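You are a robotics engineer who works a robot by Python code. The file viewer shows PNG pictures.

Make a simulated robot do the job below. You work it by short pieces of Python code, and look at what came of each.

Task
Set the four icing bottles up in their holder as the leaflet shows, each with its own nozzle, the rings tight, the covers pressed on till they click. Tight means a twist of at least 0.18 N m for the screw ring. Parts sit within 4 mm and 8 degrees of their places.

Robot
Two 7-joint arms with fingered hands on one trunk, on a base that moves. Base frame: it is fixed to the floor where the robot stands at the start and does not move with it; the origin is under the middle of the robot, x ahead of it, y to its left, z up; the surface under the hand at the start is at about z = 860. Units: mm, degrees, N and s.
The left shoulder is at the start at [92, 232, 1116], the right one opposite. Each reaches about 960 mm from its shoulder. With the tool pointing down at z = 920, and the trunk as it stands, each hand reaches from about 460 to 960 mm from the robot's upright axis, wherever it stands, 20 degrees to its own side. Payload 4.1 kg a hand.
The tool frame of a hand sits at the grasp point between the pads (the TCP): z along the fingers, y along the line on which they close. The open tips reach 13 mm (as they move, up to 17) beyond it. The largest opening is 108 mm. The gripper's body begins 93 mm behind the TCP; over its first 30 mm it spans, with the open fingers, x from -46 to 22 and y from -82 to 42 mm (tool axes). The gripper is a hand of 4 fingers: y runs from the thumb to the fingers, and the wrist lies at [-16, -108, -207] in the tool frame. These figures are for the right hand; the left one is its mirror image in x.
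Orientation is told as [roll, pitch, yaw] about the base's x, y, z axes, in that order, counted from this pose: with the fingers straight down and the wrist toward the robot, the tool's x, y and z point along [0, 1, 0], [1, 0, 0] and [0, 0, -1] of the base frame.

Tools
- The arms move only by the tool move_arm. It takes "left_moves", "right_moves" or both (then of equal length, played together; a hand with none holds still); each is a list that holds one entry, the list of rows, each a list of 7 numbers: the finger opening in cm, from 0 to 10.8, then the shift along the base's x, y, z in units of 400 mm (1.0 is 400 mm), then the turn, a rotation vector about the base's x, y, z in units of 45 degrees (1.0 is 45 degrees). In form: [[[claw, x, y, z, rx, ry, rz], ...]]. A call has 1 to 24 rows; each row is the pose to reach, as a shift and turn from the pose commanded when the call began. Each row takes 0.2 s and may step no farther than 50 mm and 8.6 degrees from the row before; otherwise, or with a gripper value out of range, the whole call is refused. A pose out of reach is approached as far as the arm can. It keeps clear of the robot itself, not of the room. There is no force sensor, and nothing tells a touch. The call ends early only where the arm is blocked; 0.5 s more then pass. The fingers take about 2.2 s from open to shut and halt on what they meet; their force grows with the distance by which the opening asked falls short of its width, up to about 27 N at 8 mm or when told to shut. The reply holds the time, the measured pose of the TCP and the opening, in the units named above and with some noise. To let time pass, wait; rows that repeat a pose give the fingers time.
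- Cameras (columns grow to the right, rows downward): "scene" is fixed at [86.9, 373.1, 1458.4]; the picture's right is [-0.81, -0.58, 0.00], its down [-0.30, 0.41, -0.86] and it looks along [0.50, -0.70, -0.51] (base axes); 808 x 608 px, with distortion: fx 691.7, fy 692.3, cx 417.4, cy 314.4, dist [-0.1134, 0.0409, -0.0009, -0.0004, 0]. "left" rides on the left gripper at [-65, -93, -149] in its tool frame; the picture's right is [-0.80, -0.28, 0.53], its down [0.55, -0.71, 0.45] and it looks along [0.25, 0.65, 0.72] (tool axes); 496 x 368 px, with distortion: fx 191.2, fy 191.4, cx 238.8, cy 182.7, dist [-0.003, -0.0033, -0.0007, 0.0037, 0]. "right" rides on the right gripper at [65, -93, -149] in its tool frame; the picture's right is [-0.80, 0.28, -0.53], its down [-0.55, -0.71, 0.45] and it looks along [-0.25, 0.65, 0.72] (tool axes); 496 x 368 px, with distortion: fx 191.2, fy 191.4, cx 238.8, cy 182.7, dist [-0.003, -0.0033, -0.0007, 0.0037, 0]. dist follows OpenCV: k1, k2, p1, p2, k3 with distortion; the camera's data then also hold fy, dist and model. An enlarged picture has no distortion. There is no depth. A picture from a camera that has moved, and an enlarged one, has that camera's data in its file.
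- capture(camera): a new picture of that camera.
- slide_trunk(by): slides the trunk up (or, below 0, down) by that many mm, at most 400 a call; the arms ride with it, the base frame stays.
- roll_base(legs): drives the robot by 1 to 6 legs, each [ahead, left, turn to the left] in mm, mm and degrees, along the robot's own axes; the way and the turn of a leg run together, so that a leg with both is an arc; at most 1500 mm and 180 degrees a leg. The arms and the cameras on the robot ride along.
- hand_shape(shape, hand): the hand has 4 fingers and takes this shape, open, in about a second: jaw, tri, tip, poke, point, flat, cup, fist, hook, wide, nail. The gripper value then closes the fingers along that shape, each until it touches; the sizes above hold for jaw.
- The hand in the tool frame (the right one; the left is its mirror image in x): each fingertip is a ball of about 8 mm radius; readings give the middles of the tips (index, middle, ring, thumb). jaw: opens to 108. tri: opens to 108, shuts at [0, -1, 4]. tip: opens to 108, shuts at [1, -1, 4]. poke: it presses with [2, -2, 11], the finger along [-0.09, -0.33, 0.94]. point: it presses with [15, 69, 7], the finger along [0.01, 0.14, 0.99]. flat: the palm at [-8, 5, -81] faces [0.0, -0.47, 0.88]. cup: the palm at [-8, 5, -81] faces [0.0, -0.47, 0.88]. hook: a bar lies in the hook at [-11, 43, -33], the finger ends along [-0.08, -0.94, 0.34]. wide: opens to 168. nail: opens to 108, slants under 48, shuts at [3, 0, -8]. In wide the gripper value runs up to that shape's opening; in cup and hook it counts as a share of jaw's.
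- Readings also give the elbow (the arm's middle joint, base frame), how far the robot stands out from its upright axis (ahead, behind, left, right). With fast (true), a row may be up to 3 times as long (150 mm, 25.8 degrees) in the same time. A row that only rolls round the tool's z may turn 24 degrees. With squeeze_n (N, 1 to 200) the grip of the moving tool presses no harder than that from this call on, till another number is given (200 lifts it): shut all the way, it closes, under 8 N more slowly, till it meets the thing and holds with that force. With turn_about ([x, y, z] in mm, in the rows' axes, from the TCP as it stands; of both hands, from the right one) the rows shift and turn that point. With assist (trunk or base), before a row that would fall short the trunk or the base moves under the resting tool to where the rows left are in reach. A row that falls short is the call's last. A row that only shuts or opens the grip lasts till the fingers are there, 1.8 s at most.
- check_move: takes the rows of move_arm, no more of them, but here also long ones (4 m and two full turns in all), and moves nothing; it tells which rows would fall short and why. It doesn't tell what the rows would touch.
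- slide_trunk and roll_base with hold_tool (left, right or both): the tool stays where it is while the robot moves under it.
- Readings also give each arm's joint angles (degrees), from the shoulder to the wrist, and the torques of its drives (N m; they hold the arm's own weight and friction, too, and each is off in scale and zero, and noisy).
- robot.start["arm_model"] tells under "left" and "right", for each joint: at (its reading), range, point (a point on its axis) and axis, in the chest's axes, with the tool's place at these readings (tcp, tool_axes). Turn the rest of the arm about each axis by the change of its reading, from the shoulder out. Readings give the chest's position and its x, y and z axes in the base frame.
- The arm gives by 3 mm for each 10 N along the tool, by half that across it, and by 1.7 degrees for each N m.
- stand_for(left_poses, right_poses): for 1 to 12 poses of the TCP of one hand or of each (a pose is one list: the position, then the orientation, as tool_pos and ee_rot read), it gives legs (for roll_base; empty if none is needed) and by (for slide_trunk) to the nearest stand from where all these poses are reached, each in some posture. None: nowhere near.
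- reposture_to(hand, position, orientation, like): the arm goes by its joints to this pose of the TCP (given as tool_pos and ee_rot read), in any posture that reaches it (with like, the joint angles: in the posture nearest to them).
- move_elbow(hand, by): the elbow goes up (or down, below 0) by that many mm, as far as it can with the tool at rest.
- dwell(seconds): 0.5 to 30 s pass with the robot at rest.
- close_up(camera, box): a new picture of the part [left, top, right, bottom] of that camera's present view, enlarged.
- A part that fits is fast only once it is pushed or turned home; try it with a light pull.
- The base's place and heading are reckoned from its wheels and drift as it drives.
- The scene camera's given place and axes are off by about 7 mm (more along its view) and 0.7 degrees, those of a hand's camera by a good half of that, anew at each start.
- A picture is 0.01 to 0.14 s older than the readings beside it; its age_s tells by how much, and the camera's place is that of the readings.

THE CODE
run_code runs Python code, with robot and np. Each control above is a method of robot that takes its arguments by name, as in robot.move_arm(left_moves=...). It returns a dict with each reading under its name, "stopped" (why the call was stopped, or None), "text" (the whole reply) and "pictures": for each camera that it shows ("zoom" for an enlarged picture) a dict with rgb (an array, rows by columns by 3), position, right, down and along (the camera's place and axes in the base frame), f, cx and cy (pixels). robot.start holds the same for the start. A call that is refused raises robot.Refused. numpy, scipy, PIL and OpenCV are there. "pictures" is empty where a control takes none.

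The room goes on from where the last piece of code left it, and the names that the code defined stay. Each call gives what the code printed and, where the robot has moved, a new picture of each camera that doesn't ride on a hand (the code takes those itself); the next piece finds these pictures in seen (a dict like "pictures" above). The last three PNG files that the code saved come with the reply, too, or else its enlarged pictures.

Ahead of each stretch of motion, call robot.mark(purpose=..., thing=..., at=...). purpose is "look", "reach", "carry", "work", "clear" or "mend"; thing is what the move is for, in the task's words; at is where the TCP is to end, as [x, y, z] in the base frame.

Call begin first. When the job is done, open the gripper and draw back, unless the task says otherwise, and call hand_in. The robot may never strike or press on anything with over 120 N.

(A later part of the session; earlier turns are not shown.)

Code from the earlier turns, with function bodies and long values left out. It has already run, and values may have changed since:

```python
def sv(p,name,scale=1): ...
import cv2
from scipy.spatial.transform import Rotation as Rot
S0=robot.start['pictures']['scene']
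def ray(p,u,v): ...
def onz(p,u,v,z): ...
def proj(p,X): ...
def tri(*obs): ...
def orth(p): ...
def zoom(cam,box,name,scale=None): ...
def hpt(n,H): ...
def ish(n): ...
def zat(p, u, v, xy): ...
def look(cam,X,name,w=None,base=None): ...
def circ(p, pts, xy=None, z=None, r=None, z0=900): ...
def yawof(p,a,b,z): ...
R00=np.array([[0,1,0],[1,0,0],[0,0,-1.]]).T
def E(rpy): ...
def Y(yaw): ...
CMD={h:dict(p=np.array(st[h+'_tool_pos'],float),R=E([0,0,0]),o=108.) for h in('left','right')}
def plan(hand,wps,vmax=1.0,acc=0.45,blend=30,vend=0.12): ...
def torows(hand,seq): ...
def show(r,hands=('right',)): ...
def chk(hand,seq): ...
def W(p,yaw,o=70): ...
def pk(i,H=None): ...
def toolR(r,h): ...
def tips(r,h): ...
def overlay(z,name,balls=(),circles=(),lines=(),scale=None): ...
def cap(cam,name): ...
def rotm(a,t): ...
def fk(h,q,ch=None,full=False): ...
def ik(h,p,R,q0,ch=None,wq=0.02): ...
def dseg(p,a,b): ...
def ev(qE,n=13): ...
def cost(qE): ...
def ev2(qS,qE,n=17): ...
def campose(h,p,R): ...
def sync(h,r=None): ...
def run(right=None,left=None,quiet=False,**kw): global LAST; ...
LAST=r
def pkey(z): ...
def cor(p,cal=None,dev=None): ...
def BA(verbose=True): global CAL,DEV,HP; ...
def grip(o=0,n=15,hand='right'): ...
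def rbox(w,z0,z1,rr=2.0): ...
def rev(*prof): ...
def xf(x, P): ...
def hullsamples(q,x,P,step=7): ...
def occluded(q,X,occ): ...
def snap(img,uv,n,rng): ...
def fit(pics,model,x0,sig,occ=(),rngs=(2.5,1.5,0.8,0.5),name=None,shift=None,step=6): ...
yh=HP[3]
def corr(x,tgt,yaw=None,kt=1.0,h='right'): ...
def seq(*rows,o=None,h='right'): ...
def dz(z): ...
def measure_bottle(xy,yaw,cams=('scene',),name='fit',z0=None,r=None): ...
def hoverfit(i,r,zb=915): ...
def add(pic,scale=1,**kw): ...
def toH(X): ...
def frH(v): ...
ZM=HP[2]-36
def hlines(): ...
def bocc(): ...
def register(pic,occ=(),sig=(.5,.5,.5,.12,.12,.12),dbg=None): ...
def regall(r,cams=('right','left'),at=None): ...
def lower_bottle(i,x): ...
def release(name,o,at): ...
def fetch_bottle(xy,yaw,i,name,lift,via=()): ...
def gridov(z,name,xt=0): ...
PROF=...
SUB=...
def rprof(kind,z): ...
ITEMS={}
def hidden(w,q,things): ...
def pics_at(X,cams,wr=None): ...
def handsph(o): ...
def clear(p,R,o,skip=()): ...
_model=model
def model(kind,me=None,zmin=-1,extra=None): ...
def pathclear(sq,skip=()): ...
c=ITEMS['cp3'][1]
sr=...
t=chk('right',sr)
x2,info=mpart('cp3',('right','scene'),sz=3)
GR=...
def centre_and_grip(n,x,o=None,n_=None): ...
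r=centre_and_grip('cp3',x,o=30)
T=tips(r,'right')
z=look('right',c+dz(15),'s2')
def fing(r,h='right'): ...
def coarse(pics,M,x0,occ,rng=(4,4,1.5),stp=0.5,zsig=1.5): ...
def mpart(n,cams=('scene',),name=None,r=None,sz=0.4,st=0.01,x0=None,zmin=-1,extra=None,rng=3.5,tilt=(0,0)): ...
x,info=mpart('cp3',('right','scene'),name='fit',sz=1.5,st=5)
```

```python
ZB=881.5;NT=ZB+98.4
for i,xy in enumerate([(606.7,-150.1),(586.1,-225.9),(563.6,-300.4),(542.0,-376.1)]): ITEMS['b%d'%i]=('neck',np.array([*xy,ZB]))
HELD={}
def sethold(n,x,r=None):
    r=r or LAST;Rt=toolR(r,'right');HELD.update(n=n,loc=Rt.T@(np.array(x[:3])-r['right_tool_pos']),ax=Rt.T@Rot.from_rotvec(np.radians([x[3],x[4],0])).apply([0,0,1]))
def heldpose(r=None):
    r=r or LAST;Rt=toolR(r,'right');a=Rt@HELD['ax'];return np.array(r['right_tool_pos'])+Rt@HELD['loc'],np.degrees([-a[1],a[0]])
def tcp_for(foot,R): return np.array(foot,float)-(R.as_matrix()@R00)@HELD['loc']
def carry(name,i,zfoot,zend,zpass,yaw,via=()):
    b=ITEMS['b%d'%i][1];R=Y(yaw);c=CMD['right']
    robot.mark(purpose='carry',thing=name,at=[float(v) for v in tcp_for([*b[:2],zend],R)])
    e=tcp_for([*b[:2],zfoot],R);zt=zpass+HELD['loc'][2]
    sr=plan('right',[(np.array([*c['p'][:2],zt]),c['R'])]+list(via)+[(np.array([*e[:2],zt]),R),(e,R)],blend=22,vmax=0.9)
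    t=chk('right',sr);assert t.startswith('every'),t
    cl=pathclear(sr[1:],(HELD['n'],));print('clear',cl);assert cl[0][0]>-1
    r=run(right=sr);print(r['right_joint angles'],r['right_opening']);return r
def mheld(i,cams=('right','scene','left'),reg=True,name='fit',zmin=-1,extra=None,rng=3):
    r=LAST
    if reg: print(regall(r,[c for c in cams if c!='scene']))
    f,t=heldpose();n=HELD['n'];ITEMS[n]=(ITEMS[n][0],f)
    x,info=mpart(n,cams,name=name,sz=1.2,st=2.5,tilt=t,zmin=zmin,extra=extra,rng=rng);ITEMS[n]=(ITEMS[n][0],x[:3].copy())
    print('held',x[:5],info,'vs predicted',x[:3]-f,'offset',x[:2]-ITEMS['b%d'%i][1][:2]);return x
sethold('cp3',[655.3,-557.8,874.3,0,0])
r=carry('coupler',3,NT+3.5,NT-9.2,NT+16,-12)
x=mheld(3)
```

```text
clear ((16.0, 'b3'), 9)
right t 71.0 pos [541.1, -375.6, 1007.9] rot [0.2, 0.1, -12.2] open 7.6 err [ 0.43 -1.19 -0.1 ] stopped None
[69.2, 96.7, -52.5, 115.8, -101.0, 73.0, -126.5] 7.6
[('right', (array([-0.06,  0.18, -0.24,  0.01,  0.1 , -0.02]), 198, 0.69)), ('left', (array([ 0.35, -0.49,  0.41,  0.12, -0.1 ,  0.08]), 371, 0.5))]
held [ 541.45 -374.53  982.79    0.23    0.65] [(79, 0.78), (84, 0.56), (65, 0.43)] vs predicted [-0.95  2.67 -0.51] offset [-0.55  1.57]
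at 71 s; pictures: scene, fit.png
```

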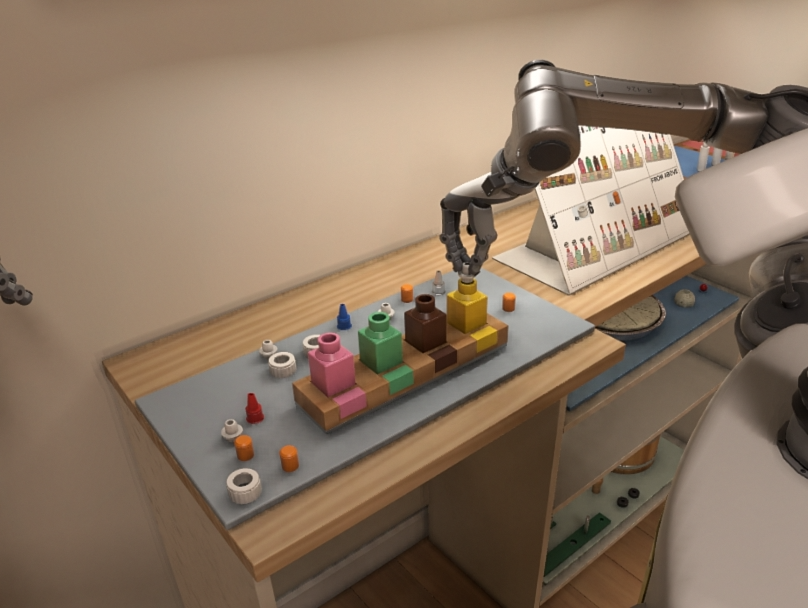

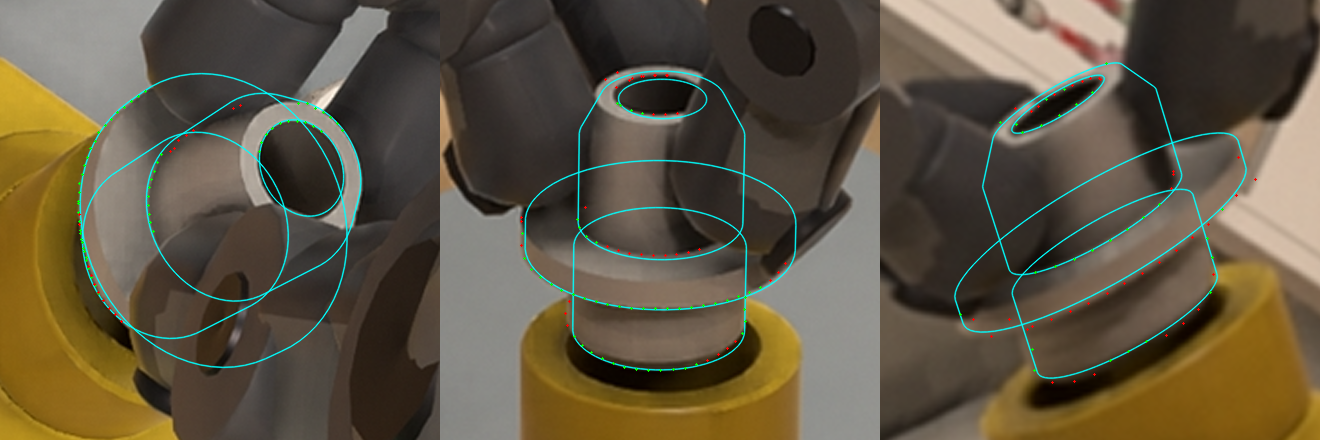

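```python
SUB['coupler'][0]=[(8.2,0),(8.9,1.2),(8.9,9.2)];PROF['coupler'][:2]=[(8.2,0),(8.9,1.2),(8.9,9.2)]
def insert(i,x,zs,kt=0.0,**kw):
    b=ITEMS['b%d'%i][1];p,R=corr(x,[*b[:2],0],None,kt=kt);sethold(HELD['n'],x)
    e0=np.array(LAST['right_tool_pos'])-CMD['right']['p']
    r=run(right=seq(*[(p+dz(z),R) for z in zs]),**kw);print('err change',np.array(r['right_tool_pos'])-CMD['right']['p']-e0,'torques',r['right_joint torques']);return r
print(LAST['right_joint torques'])
r=insert(3,x,[982,981,979,976,973,970.7,969.2])
x=mheld(3,zmin=9)
```

```text
[13.64, 6.22, 9.93, -3.61, 0.58, -0.55, 0.2]
right t 72.9 pos [542.2, -375.9, 996.1] rot [0.3, 0.1, -12.2] open 7.2 err [0.98 0.08 1.69] stopped None
err change [0.55 1.27 1.79] torques [11.91, 5.9, 8.6, -3.09, 0.72, -0.12, 0.22]
[('right', (array([-0.09,  0.04,  0.13,  0.07,  0.13,  0.01]), 191, 0.69)), ('left', (array([ 0.34, -0.44,  0.36,  0.12, -0.11,  0.07]), 371, 0.54))]
held [ 542.   -375.53  970.63    0.25    0.77] [(55, 0.78), (56, 0.46), (45, 0.27)] vs predicted [-0.56 -0.73 -0.36] offset [-0.    0.57]
at 73 s; pictures: scene, fit.png
```

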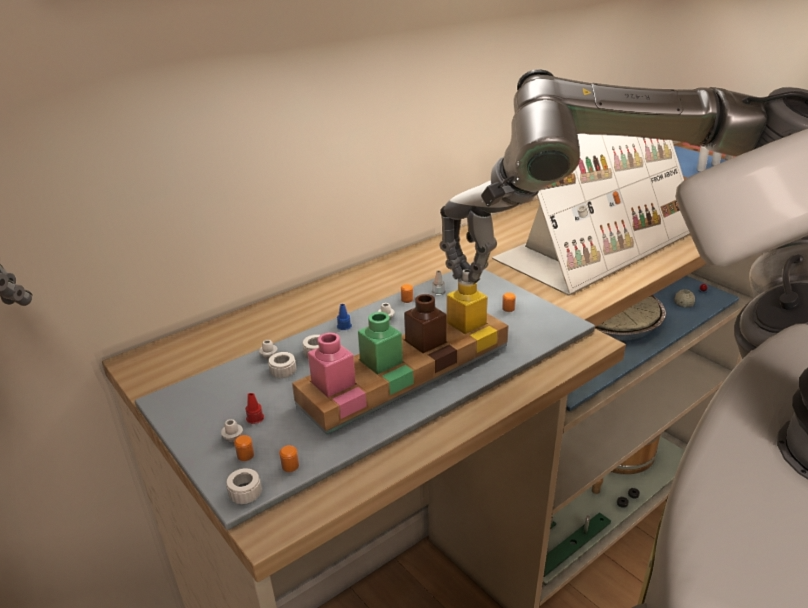

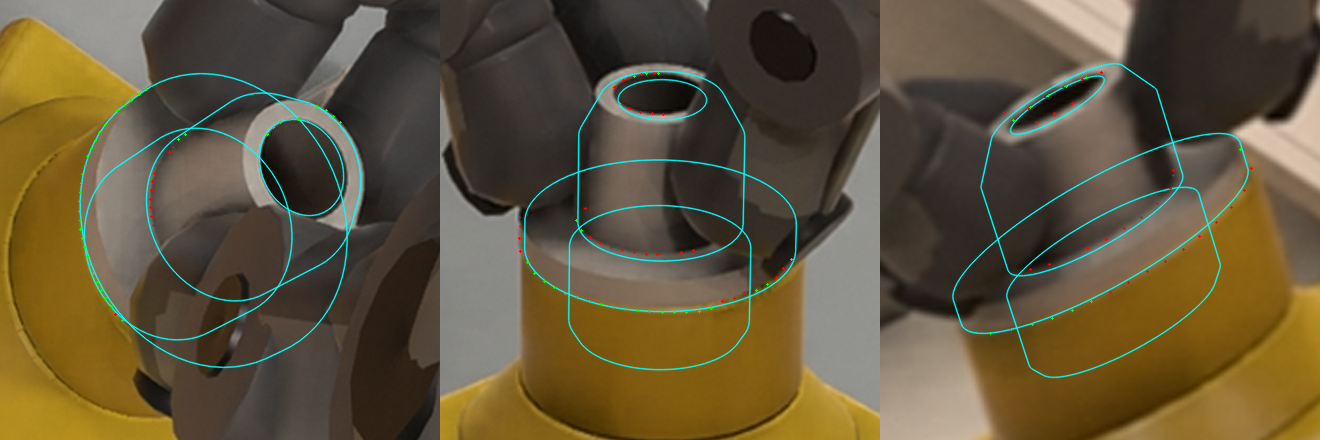

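```python
def goto_part(n,name,yaw,o,zpass,rel=None,dzh=4.5):
    kind,c=ITEMS[n];g=GR[kind];cm=CMD['right'];R=Y(yaw);t=c+dz(g['z'])-(R.as_matrix()@R00)@np.array([*g['off'],0])
    sr=plan('right',[(np.array([*cm['p'][:2],zpass]),cm['R'],cm['o']),(np.array([*t[:2],zpass-12]),R,o),(t+dz(dzh),R,o)],blend=28)
    tx=chk('right',sr);assert tx.startswith('every'),tx
    cl=pathclear(sr[2:],(n,));cl2=clear(t,R,o,(n,));print('clear',cl,cl2);assert cl[0][0]>-1 and cl2[0]>0.5
    robot.mark(purpose='reach',thing=name,at=[float(v) for v in t])
    r=run(right=sr);print(r['right_joint angles'])
    x,info=mpart(n,('right',),name='fit',sz=0.01);print(n,x[:3],info,'moved',x[:3]-c);return x
release('coupler',30,[541,-376,1020])
x=goto_part('cp4','coupler',-35,32,1030)
ITEMS['cp3']=('coupler',np.array([542,-376,970.7]))
x3,info=mpart('cp3',('scene','left'),name='fit2',sz=1,st=3,zmin=9);print(x3,info)
look('scene',[542,-376,985],'s1',w=50);
```

```text
clear ((25.4, 'black'), 6) (24.5, 'black')
right t 76.6 pos [686.1, -362.1, 905.0] rot [0.2, 0.1, -34.8] open 32.3 err [0.23 1.38 1.09] stopped None
[71.8, 70.8, -62.2, 92.8, -121.7, 81.7, -106.1]
cp4 [ 686.29 -363.19  874.21] [(160, 0.94)] moved [-0.17  1.2   0.  ]
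[ 541.24 -375.86  970.9    -1.25    0.85   -0.  ] [(111, 0.56), (71, 0.21)]
at 77 s; pictures: scene, fit.png, fit2.png, s1.png
```

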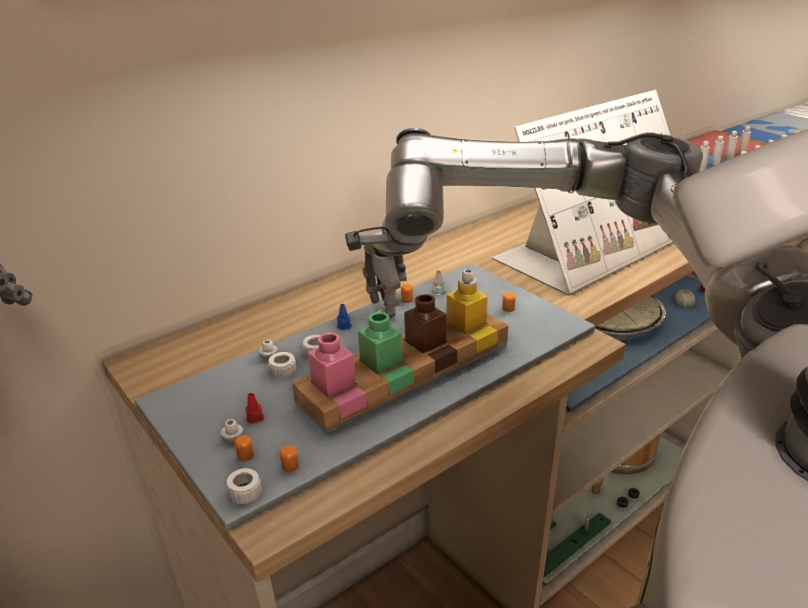

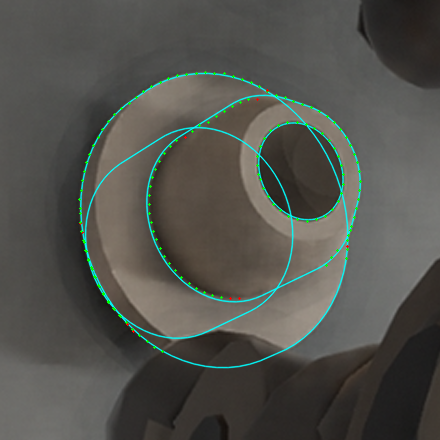

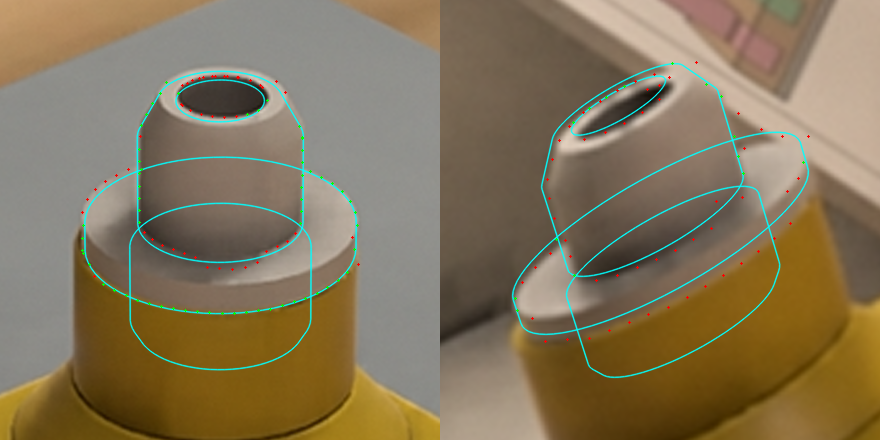

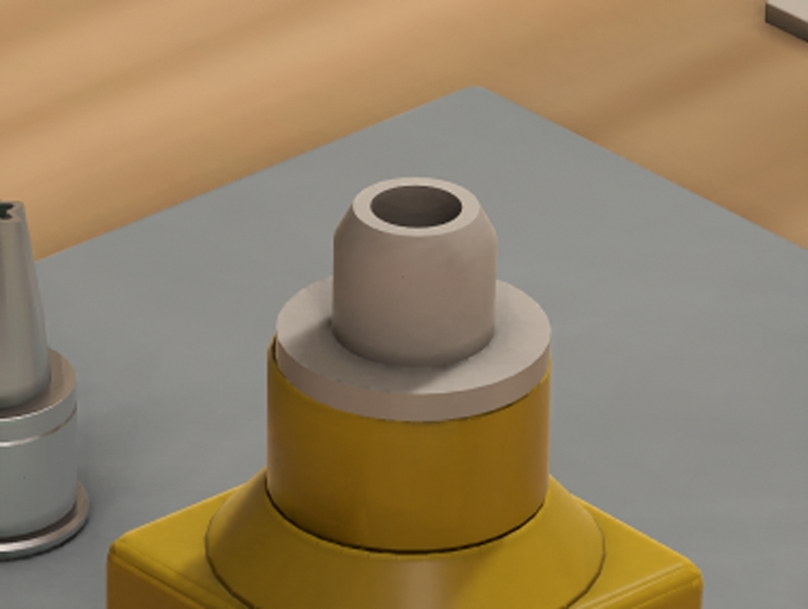

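```python
print(HELD);LOC={'coupler':HELD['loc'].copy()}
ITEMS['cp3']=('coupler',np.array([541.6,-376.2,970.9]))
def pick(n,x,o=None):
    kind=ITEMS[n][0];r=centre_and_grip(n,x,o=o)
    loc=LOC.get(kind,np.array([*GR[kind]['off'],0.])).copy();loc[2]=r['right_tool_pos'][2]-ZM
    HELD.update(n=n,loc=loc,ax=np.array([0,0,-1.]));return r
pick('cp4',x,o=28)
r=carry('coupler',2,NT+3.5,NT-9.2,NT+16,-12)
x=mheld(2)
```

```text
{'n': 'cp3', 'loc': array([ 1.03,  0.16, 25.12]), 'ax': array([ 0.  ,  0.01, -1.  ])}
right t 77.5 pos [685.1, -363.3, 898.2] rot [0.2, 0.1, -34.8] open 27.1 err [-0.37  0.37 -0.13] stopped None
left over [0.6  1.01 1.21]
right t 78.8 pos [685.1, -363.4, 898.3] rot [0.2, 0.1, -34.8] open 9.9 err [-0.37  0.27 -0.03] stopped None
[[8.4, 9.5, 4.8], [-8.5, 11.0, 3.1], [-26.9, -7.2, -61.6], [0.2, -12.9, 3.7]]
clear ((15.6, 'b2'), 7)
right t 81.8 pos [563.2, -301.7, 1008.3] rot [-0.3, 0.1, -12.1] open 8.5 err [-0.03 -0.33  0.81] stopped None
[76.1, 84.1, -54.2, 116.1, -106.4, 82.9, -116.9] 8.5
[('right', (array([ 0.4 ,  0.04, -0.81, -0.04,  0.19, -0.09]), 269, 0.81)), ('left', (array([ 0.33, -0.46,  0.43,  0.12, -0.1 ,  0.08]), 371, 0.49))]
held [ 563.16 -301.09  983.09    3.39    2.76] [(59, 0.85), (77, 0.78), (56, 0.39)] vs predicted [-0.35 -0.25 -1.12] offset [-0.44 -0.69]
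at 82 s; pictures: scene, fit.png
```

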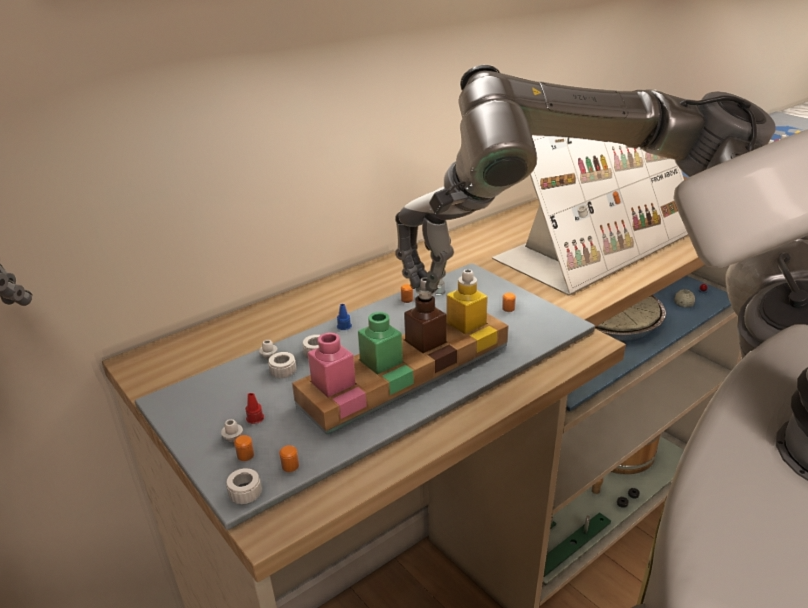

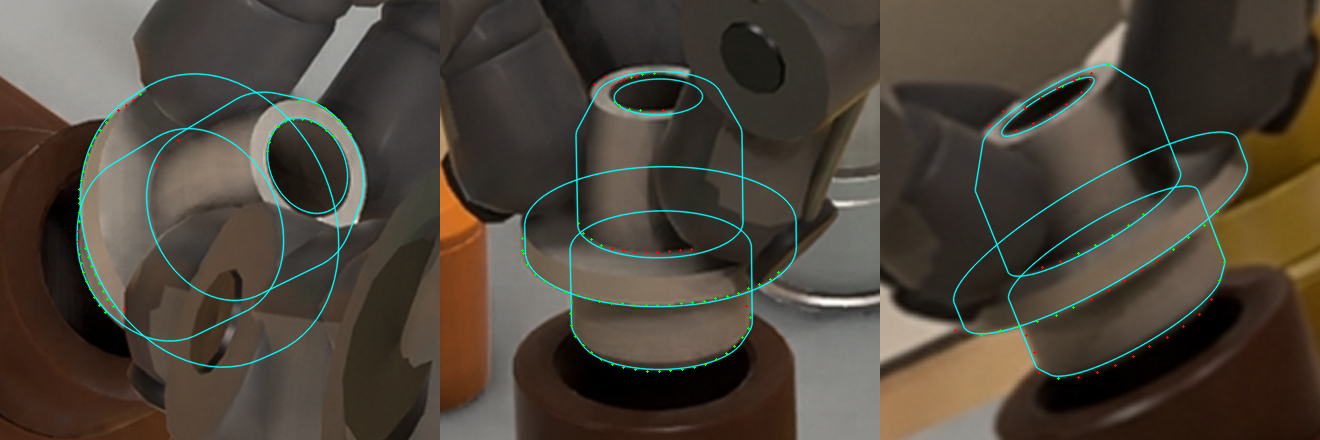

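```python
r=insert(2,x,[982.5,981,979,976,973,970.7,969.2],kt=0.8)
x=mheld(2,zmin=9)
```

```text
right t 83.7 pos [562.5, -299.7, 994.6] rot [-2.2, -2.8, -12.2] open 8.5 err [-0.22 -0.17  1.03] stopped None
err change [-0.2   0.15  0.22] torques [14.69, 4.35, 8.08, -3.31, 0.5, -0.06, 0.16]
[('right', (array([-0.16,  0.4 ,  0.61,  0.05,  0.11, -0.03]), 258, 0.87)), ('left', (array([ 0.37, -0.65,  0.43,  0.1 , -0.13, -0.05]), 371, 0.55))]
held [ 563.89 -300.61  971.01    0.07    0.12] [(55, 0.89), (47, 0.68), (45, 0.53)] vs predicted [ 0.36 -0.43  1.6 ] offset [ 0.29 -0.21]
at 84 s; pictures: scene, fit.png
```

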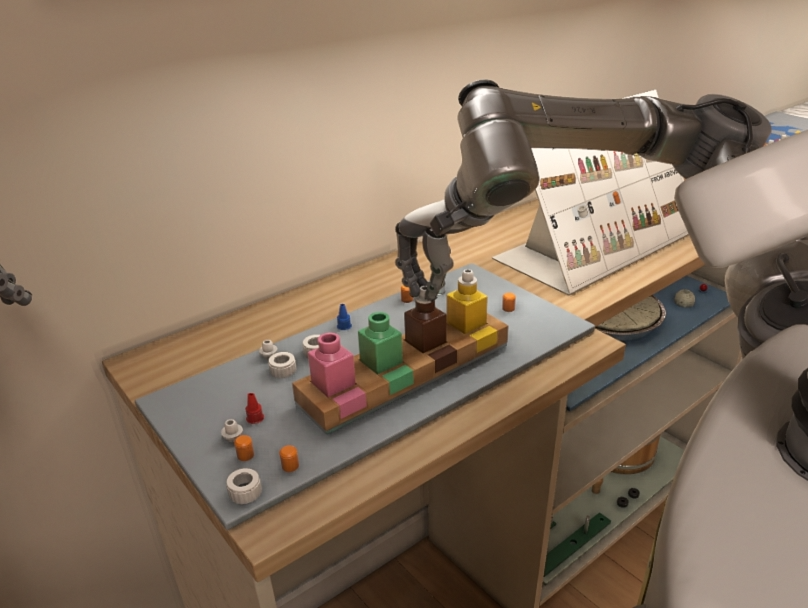

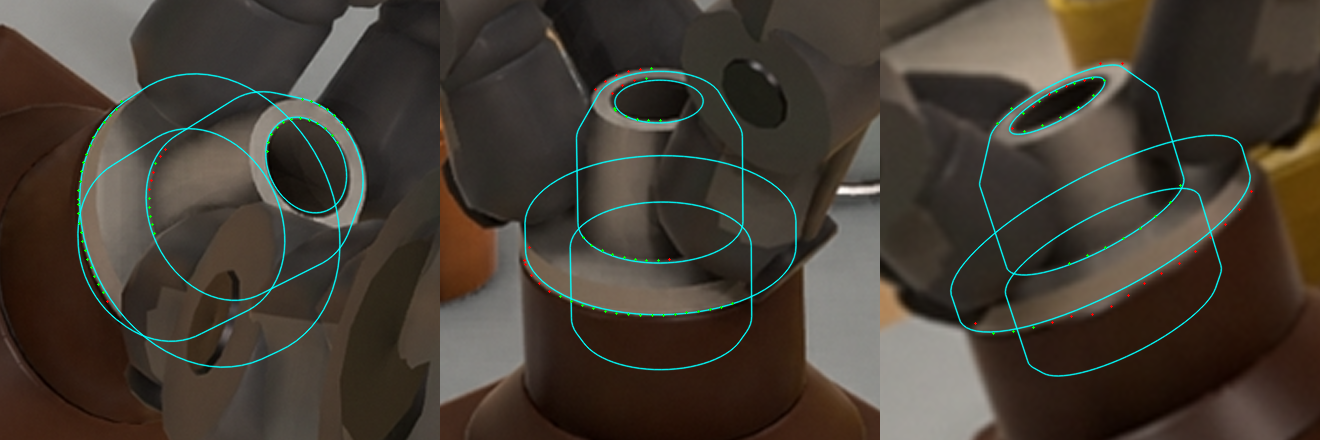

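```python
def yawopts(n,o,ys=range(-90,41,10)):
    kind,c=ITEMS[n];return [(y,)+clear(c+dz(GR[kind]['z']-1),Y(y),o,skip=(n,)) for y in ys]
print(yawopts('cp2',30));print(yawopts('cp1',30))
ITEMS['cp4']=('coupler',np.array([563.8,-300.6,970.9]))
release('coupler',28,[563,-300,1020])
x=goto_part('cp2','coupler',-65,30,1028)
```

```text
[(-90, 13.1, 'ring2'), (-80, 9.2, 'ring2'), (-70, 5.4, 'ring2'), (-60, 1.7, 'ring2'), (-50, -1.7, 'ring2'), (-40, -4.4, 'ring2'), (-30, -6.0, 'ring2'), (-20, -6.4, 'ring2'), (-10, -5.4, 'ring2'), (0, -3.3, 'ring2'), (10, -0.3, 'ring2'), (20, 3.3, 'ring2'), (30, 7.1, 'ring2'), (40, 10.9, 'ring2')]
[(-90, -6.4, 'red'), (-80, -1.7, 'red'), (-70, -6.7, 'red'), (-60, -5.6, 'red'), (-50, -0.8, 'red'), (-40, -1.9, 'cv1'), (-30, -3.6, 'cv1'), (-20, -3.8, 'cv1'), (-10, -2.4, 'cv1'), (0, 0.3, 'cv1'), (10, 3.7, 'cv1'), (20, 7.6, 'cv1'), (30, 11.6, 'cv1'), (40, 15.6, 'cv1')]
clear ((5.4, 'ring2'), 9) (3.9, 'ring2')
right t 88.2 pos [765.3, -176.6, 903.5] rot [-0.1, -0.2, -65.0] open 30.4 err [ 0.9   2.1  -0.41] stopped None
[90.2, 35.9, -77.2, 59.2, -119.5, 99.5, -76.9]
cp2 [ 764.9  -180.42  874.21] [(140, 0.91)] moved [ 0.44 -0.64  0.  ]
at 88 s; pictures: scene, fit.png
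```

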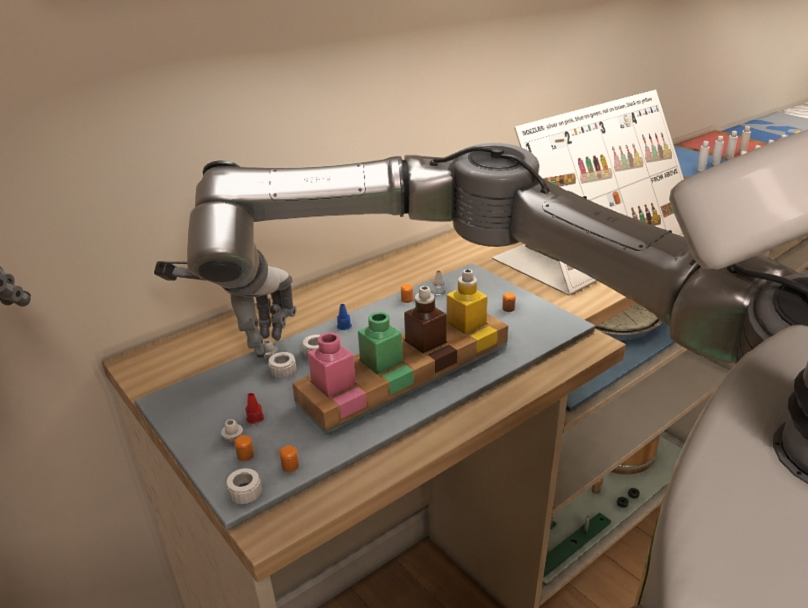

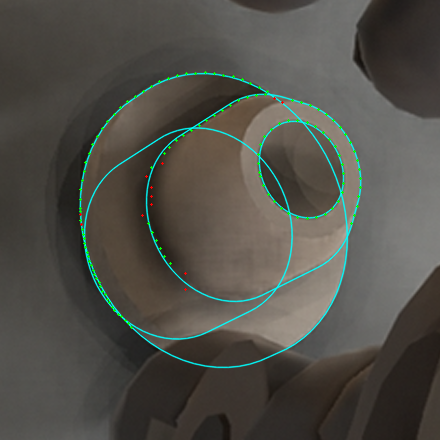

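```python
GR['coupler']['z']=25.6;GR['coupler']['off']=(0.0,0.7)
def centre_and_grip(n,x,o=None,n_=None):
    kind=ITEMS[n][0];g=GR[kind];r=LAST;Rt=toolR(r,'right');c=CMD['right'];o=o or c['o']
    tgt=np.array([x[0],x[1],ZM+g['z']])-Rt@np.array([*g['off'],0]);e=np.array(r['right_tool_pos'])-c['p'];d=tgt-e*[.55,.55,.3]-c['p']
    r=run(right=[(c['p']+d*[1,1,.6],c['R'],o),(c['p']+d,c['R'],o)]);print('left over',tgt-np.array(r['right_tool_pos']))
    r=grip(0,n_ or g['n']);print(r['right_fingertips']);return r
pick('cp2',x,o=26)
r=carry('coupler',1,NT+3.5,NT-9.2,NT+16,-16)
x=mheld(1)
```

```text
right t 89.1 pos [764.1, -179.4, 900.8] rot [-0.1, -0.1, -65.0] open 25.1 err [-0.01  1.54  0.87] stopped None
left over [ 0.5  -0.38 -0.99]
right t 91.4 pos [764.2, -179.7, 901.1] rot [-0.1, -0.1, -65.0] open 5.9 err [0.09 1.24 1.17] stopped None
[[9.4, 8.6, 4.8], [-9.9, 10.6, 3.5], [-26.9, -4.6, -69.9], [0.0, -11.8, 2.8]]
clear ((18.3, 'b1'), 11)
right t 95.2 pos [587.1, -227.3, 1009.8] rot [0.0, 0.3, -16.1] open 6.9 err [ 1.44 -0.46 -0.49] stopped None
[89.7, 72.4, -67.1, 112.7, -108.2, 87.1, -103.7] 6.9
[('right', (array([ 0.26,  0.71, -0.6 , -0.08,  0.09, -0.06]), 288, 0.69)), ('left', (array([ 0.35, -0.64,  0.43,  0.1 , -0.14, -0.04]), 371, 0.55))]
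held [ 588.83 -228.69  982.19   -0.29   -0.48] [(60, 0.78), (79, 0.94), (66, 0.52)] vs predicted [ 1.42 -2.37 -0.72] offset [ 2.73 -2.79]
at 95 s; pictures: scene, fit.png
```

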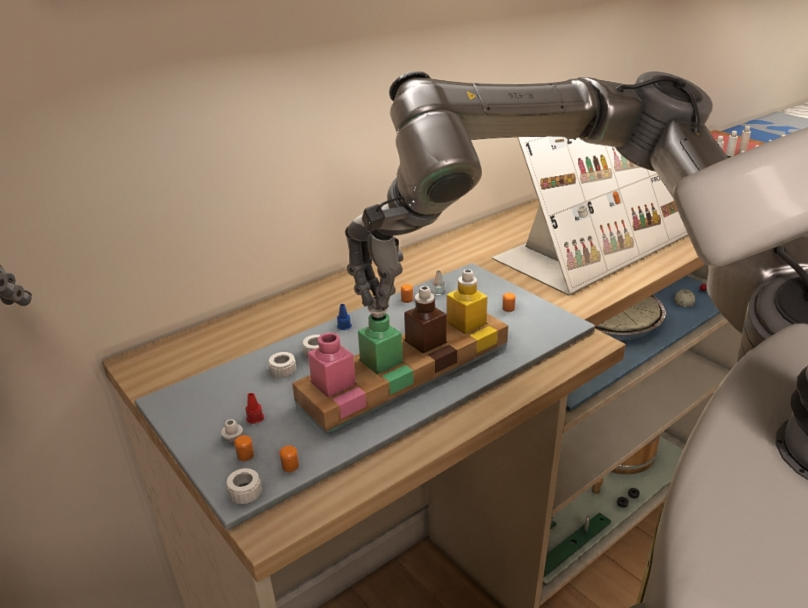

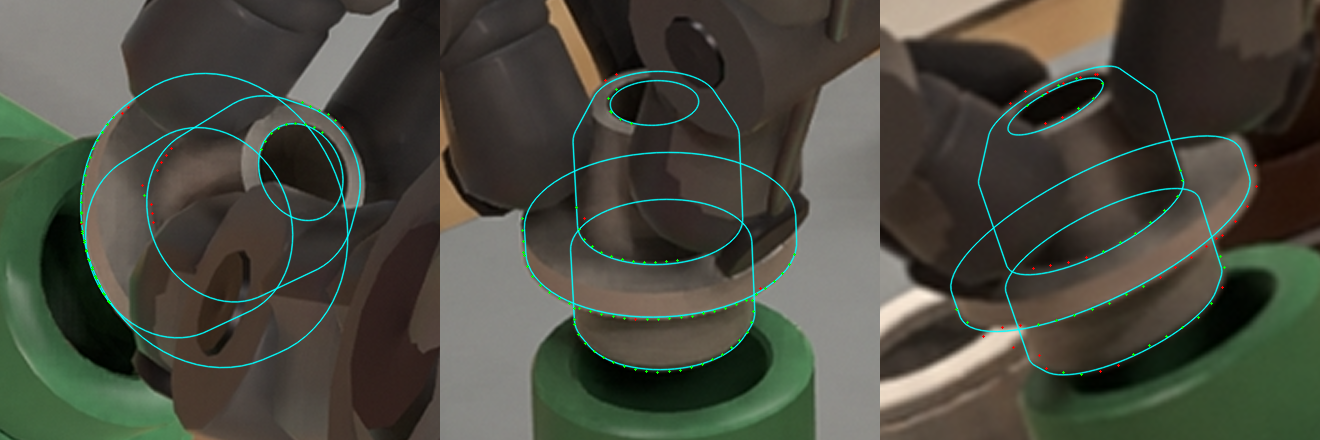

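```python
r=insert(1,x,[982,981.5])
x=mheld(1,name='fit2')
if np.linalg.norm(x[:2]-ITEMS['b1'][1][:2])<2:
    r=insert(1,x,[981,979,976,973,970.7,969.2]);x=mheld(1,zmin=9)
```

```text
right t 96.2 pos [583.6, -225.9, 1010.3] rot [0.0, 0.3, -16.0] open 6.8 err [ 0.67 -1.84  0.7 ] stopped None
err change [-0.77 -1.39  1.19] torques [19.49, 2.79, 9.72, -3.92, 0.33, -0.21, 0.26]
[('right', (array([ 0.6 , -0.61, -0.47,  0.18,  0.18,  0.07]), 289, 0.78)), ('left', (array([ 0.33, -0.59,  0.43,  0.11, -0.14, -0.04]), 371, 0.55))]
held [ 586.02 -226.37  982.37   -0.12   -0.95] [(66, 0.77), (77, 0.92), (71, 0.51)] vs predicted [ 0.69  0.91 -0.32] offset [-0.08 -0.47]
right t 97.8 pos [583.9, -223.4, 998.5] rot [0.1, 0.2, -16.1] open 6.5 err [0.89 0.19 2.06] stopped None
err change [0.22 2.03 1.37] torques [17.64, 1.68, 8.4, -3.12, 0.76, -0.2, 0.19]
[('right', (array([ 0.62, -0.2 ,  0.12,  0.06,  0.18,  0.06]), 280, 0.8)), ('left', (array([ 0.36, -0.63,  0.45,  0.09, -0.12, -0.07]), 371, 0.56))]
held [ 584.97 -224.34  971.36    0.42    0.33] [(51, 0.92), (52, 0.67), (49, 0.8)] vs predicted [-1.41 -0.5   0.79] offset [-1.13  1.56]
at 98 s; pictures: scene, fit2.png, fit.png
```

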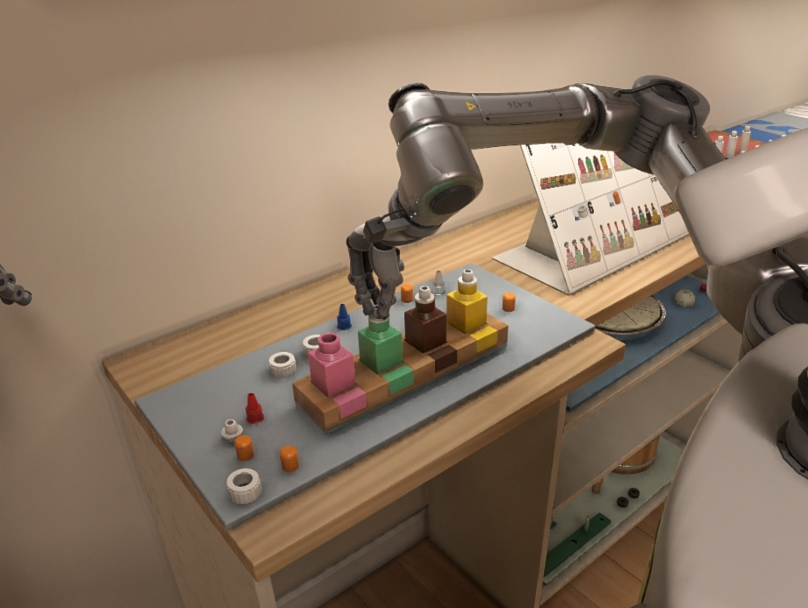

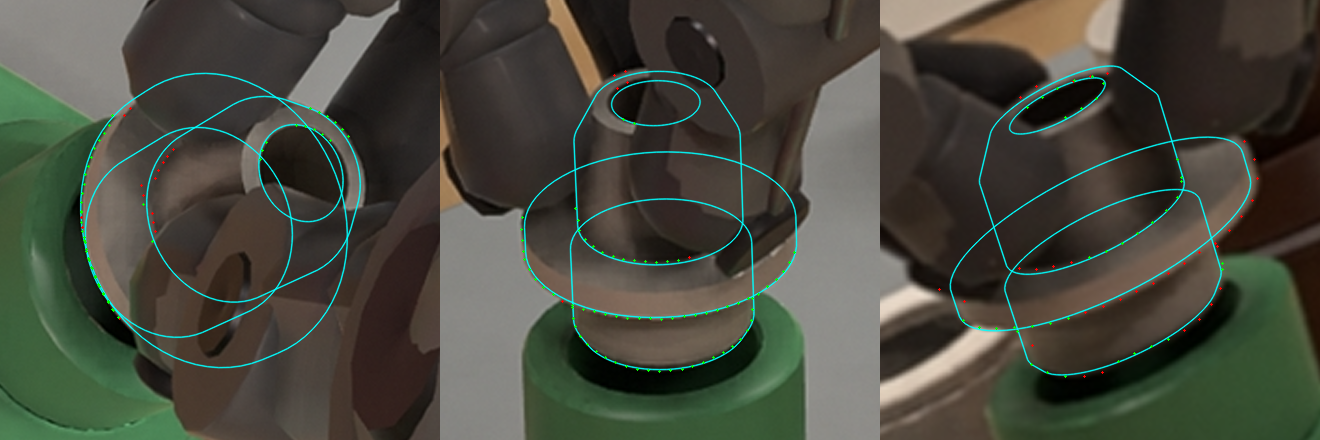

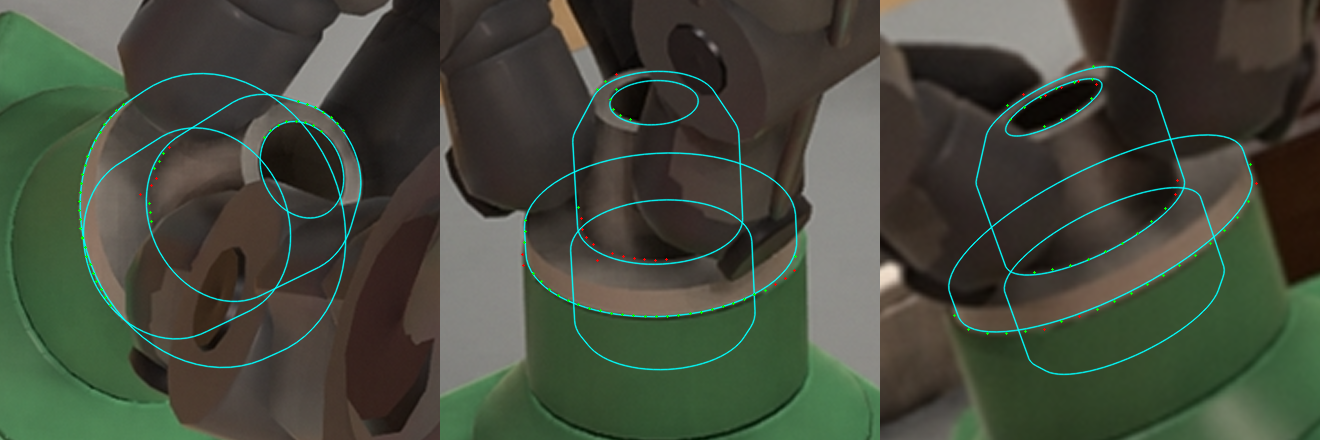

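```python
def insert(i,x,zs,kt=0.0,ke=0.5,tgt=None,**kw):
    b=ITEMS['b%d'%i][1] if tgt is None else tgt;p,R=corr(x,[*b[:2],0],None,kt=kt);sethold(HELD['n'],x)
    e0=np.array(LAST['right_tool_pos'])-CMD['right']['p'];p=p+np.r_[ke*e0[:2]-np.array([.2,.3])*(ke>0),0]
    r=run(right=seq(*[(p+dz(z),R) for z in zs]),**kw);print('err change',np.array(r['right_tool_pos'])-CMD['right']['p']-e0,'torques',r['right_joint torques']);return r
ITEMS['cp2']=('coupler',np.array([585.2,-224.6,970.9]));LOC['coupler']=np.array([0.3,0.7,25])
release('coupler',28,[584,-224,1020])
x=goto_part('cp1','coupler',22,30,1028)
pick('cp1',x,o=26)
r=carry('coupler',0,NT+3.5,NT-9.2,NT+16,-5)
x=mheld(0)
```

```text
clear ((8.9, 'cv1'), 8) (8.2, 'cv1')
right t 102.5 pos [668.4, -23.5, 904.8] rot [-0.1, -0.2, 22.0] open 30.4 err [0.48 0.41 0.49] stopped None
[83.6, 45.0, -69.8, 91.8, -114.1, 64.8, -133.0]
cp1 [668.46 -22.63 874.21] [(154, 0.88)] moved [-0.11  1.02  0.  ]
right t 103.4 pos [668.0, -24.5, 900.5] rot [-0.1, -0.2, 22.0] open 27.3 err [ 0.45 -1.38  0.84] stopped None
left over [-0.18  1.61 -0.69]
right t 105.1 pos [667.9, -24.6, 900.7] rot [-0.2, -0.2, 22.0] open 9.7 err [ 0.35 -1.48  1.04] stopped None
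[[10.2, 10.4, 4.2], [-10.1, 11.8, 3.9], [-27.3, -8.5, -64.4], [0.0, -12.1, 3.0]]
clear ((18.0, 'b0'), 8)
right t 107.6 pos [606.6, -150.6, 1010.1] rot [0.1, 0.1, -5.0] open 0.1 err [ 0.62 -0.26  0.21] stopped None
[91.2, 63.0, -66.8, 108.2, -108.8, 84.4, -109.2] 0.1
[('right', (array([ 0.09,  0.3 ,  0.24,  0.01,  0.07, -0.04]), 167, 0.87)), ('left', (array([ 0.6 , -0.49,  0.22,  0.06,  0.05, -0.  ]), 371, 0.52))]
held [ 604.32 -148.12  983.29    0.68    2.37] [(63, 0.54), (57, 0.42), (44, 0.25)] vs predicted [-2.97  2.19 -0.32] offset [-2.38  1.98]
at 108 s; pictures: scene, fit.png
```

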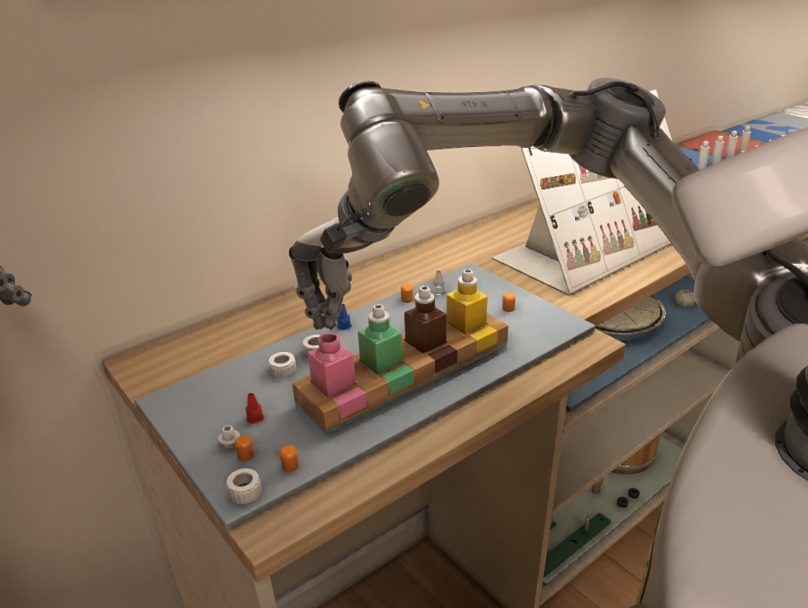

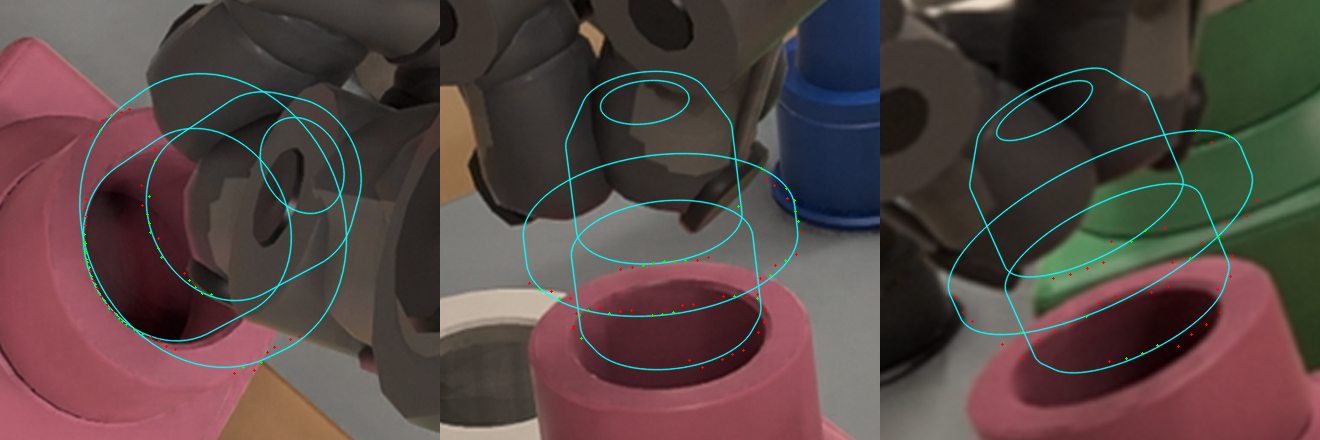

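```python
c0=onz(cor(S0),229,430,ZM+25);print(c0)
ITEMS['cp1']=('coupler',np.array([*c0[:2],ZM]))
look('scene',[655,-15,890],'s1',w=110);look('left',[655,-15,890],'s2')
x,info=mpart('cp1',('scene','left'),name='fit',sz=0.4,st=3,rng=6);print(x,info)
print(mpart('cv1',('scene',),sz=0.01))
```

```text
[658.88 -13.1  899.21]
[663.32 -13.92 873.65  -0.28  -0.2    0.  ] [(139, 0.92), (107, 0.71)]
(array([632.25, -11.35, 874.21,  -0.  ,   0.  ,  -0.  ]), [(85, 0.76)])
at 108 s; pictures: s1.png, s2.png, fit.png
```

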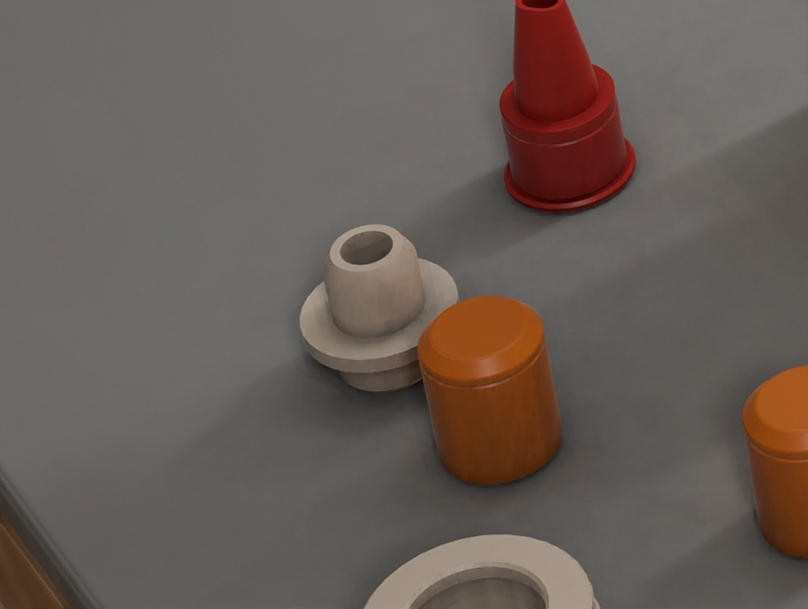

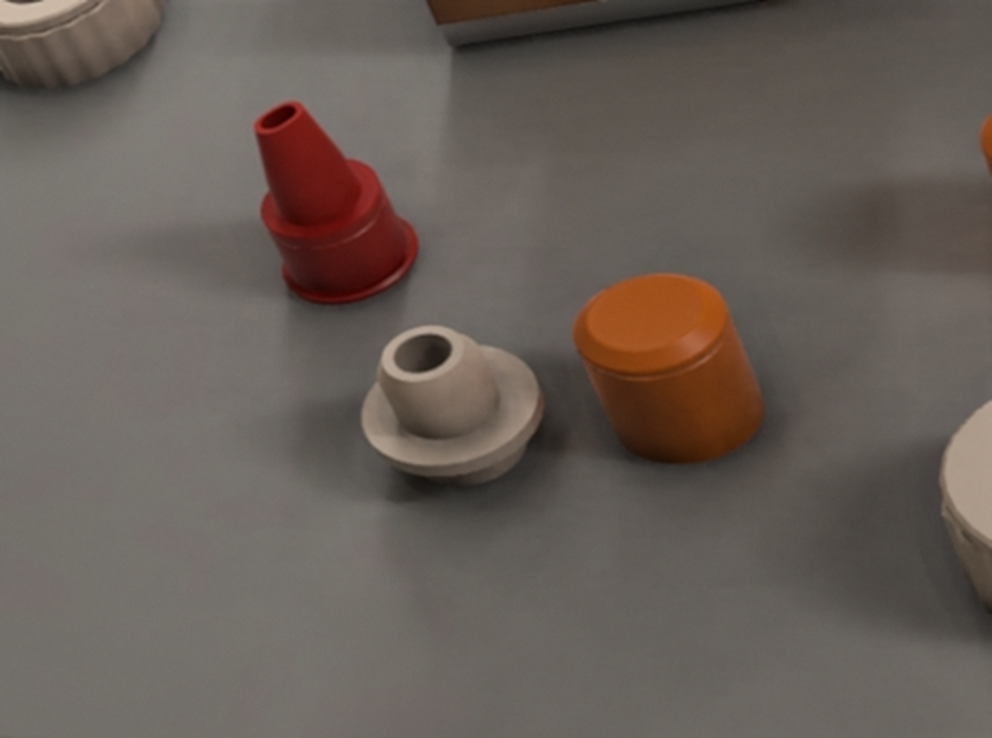

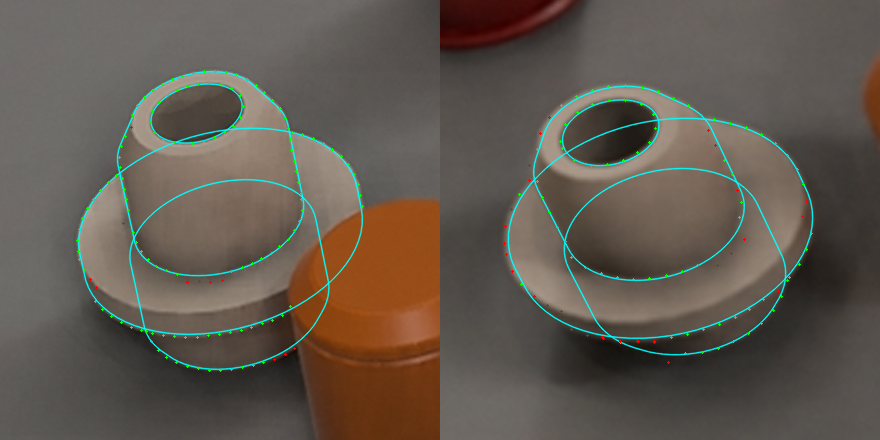

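```python
ITEMS['cp1']=('coupler',np.array([663.0,-13.6,ZM]));GR['coupler']['z']=24.3
ITEMS['red']=('nozzle',np.array([675.6,-68.0,ZM]));ITEMS['cv1']=('cover',np.array([631.5,-10.7,ZM]))
print(yawopts('cp1',27,range(-90,61,10)))
```

```text
[(-90, -1.8, 'red'), (-80, 0.0, 'red'), (-70, -1.3, 'red'), (-60, -1.2, 'red'), (-50, 0.2, 'cv1'), (-40, -3.4, 'cv1'), (-30, -6.5, 'cv1'), (-20, -8.3, 'cv1'), (-10, -8.5, 'cv1'), (0, -8.2, 'cv1'), (10, -6.2, 'cv1'), (20, -3.0, 'cv1'), (30, 0.6, 'cv1'), (40, 4.4, 'cv1'), (50, 8.1, 'cv1'), (60, 11.7, 'cv1')]
at 108 s; pictures: none, as the robot has not moved
```

```python
print(ik('right',np.array([663,-13.6,899]),Y(45),LAST['right_joint angles']))
n='cp1';c=ITEMS[n][1];R=Y(45);t=c+dz(GR['coupler']['z'])-(R.as_matrix()@R00)@np.array([0,0.7,0])
sr=plan('right',[(CMD['right']['p']+[10,40,4],Y(8),16),(np.array([*t[:2],975]),R,28),(t+dz(4.5),R,28)],blend=28,vmax=0.7)
tx=chk('right',sr);print(tx[:200],pathclear(sr,(n,)));assert tx.startswith('every')
robot.mark(purpose='mend',thing='coupler that slipped out',at=[float(v) for v in t])
r=run(right=sr);print(r['right_joint angles'],r['right_fingertips'])
x,info=mpart(n,('right',),name='fit',sz=0.01);print(n,x[:3],info,'moved',x[:3]-c)
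T=tips(r,'right');z=look('left',c+dz(25),'s1'); overlay(z,'s1',balls=[(t,8) for t in T])
z=look('scene',c+dz(25),'s2',w=90); overlay(z,'s2',balls=[(t,8) for t in T])
```

```text
(array([  77.75,   44.21,  -65.15,   85.3 , -100.63,   57.48, -167.25]), np.float64(0.015448852269656239))
every row is in reach
right fingertips at the last pose, as now bent (base frame): [[658.0, -4.0, 899.0], [670.0, -20.0, 900.0], [677.0, -38.0, 970.0], [658.0, -16.0, 900.0]] ((6.7, 'cv1'), 12)
right t 110.5 pos [661.0, -14.2, 903.6] rot [0.0, 0.2, 44.9] open 26.6 err [-1.51 -0.11  0.59] stopped None
[79.1, 45.2, -66.4, 87.0, -100.2, 57.2, -165.6] [[9.2, 21.2, 3.3], [-8.6, 21.9, 4.1], [-26.9, -7.1, -60.0], [-1.3, -21.6, 2.7]]
cp1 [661.23 -13.71 874.21] [(135, 0.91)] moved [-1.77 -0.11  0.  ]
at 111 s; pictures: scene, fit.png, s1.png, s2.png
```

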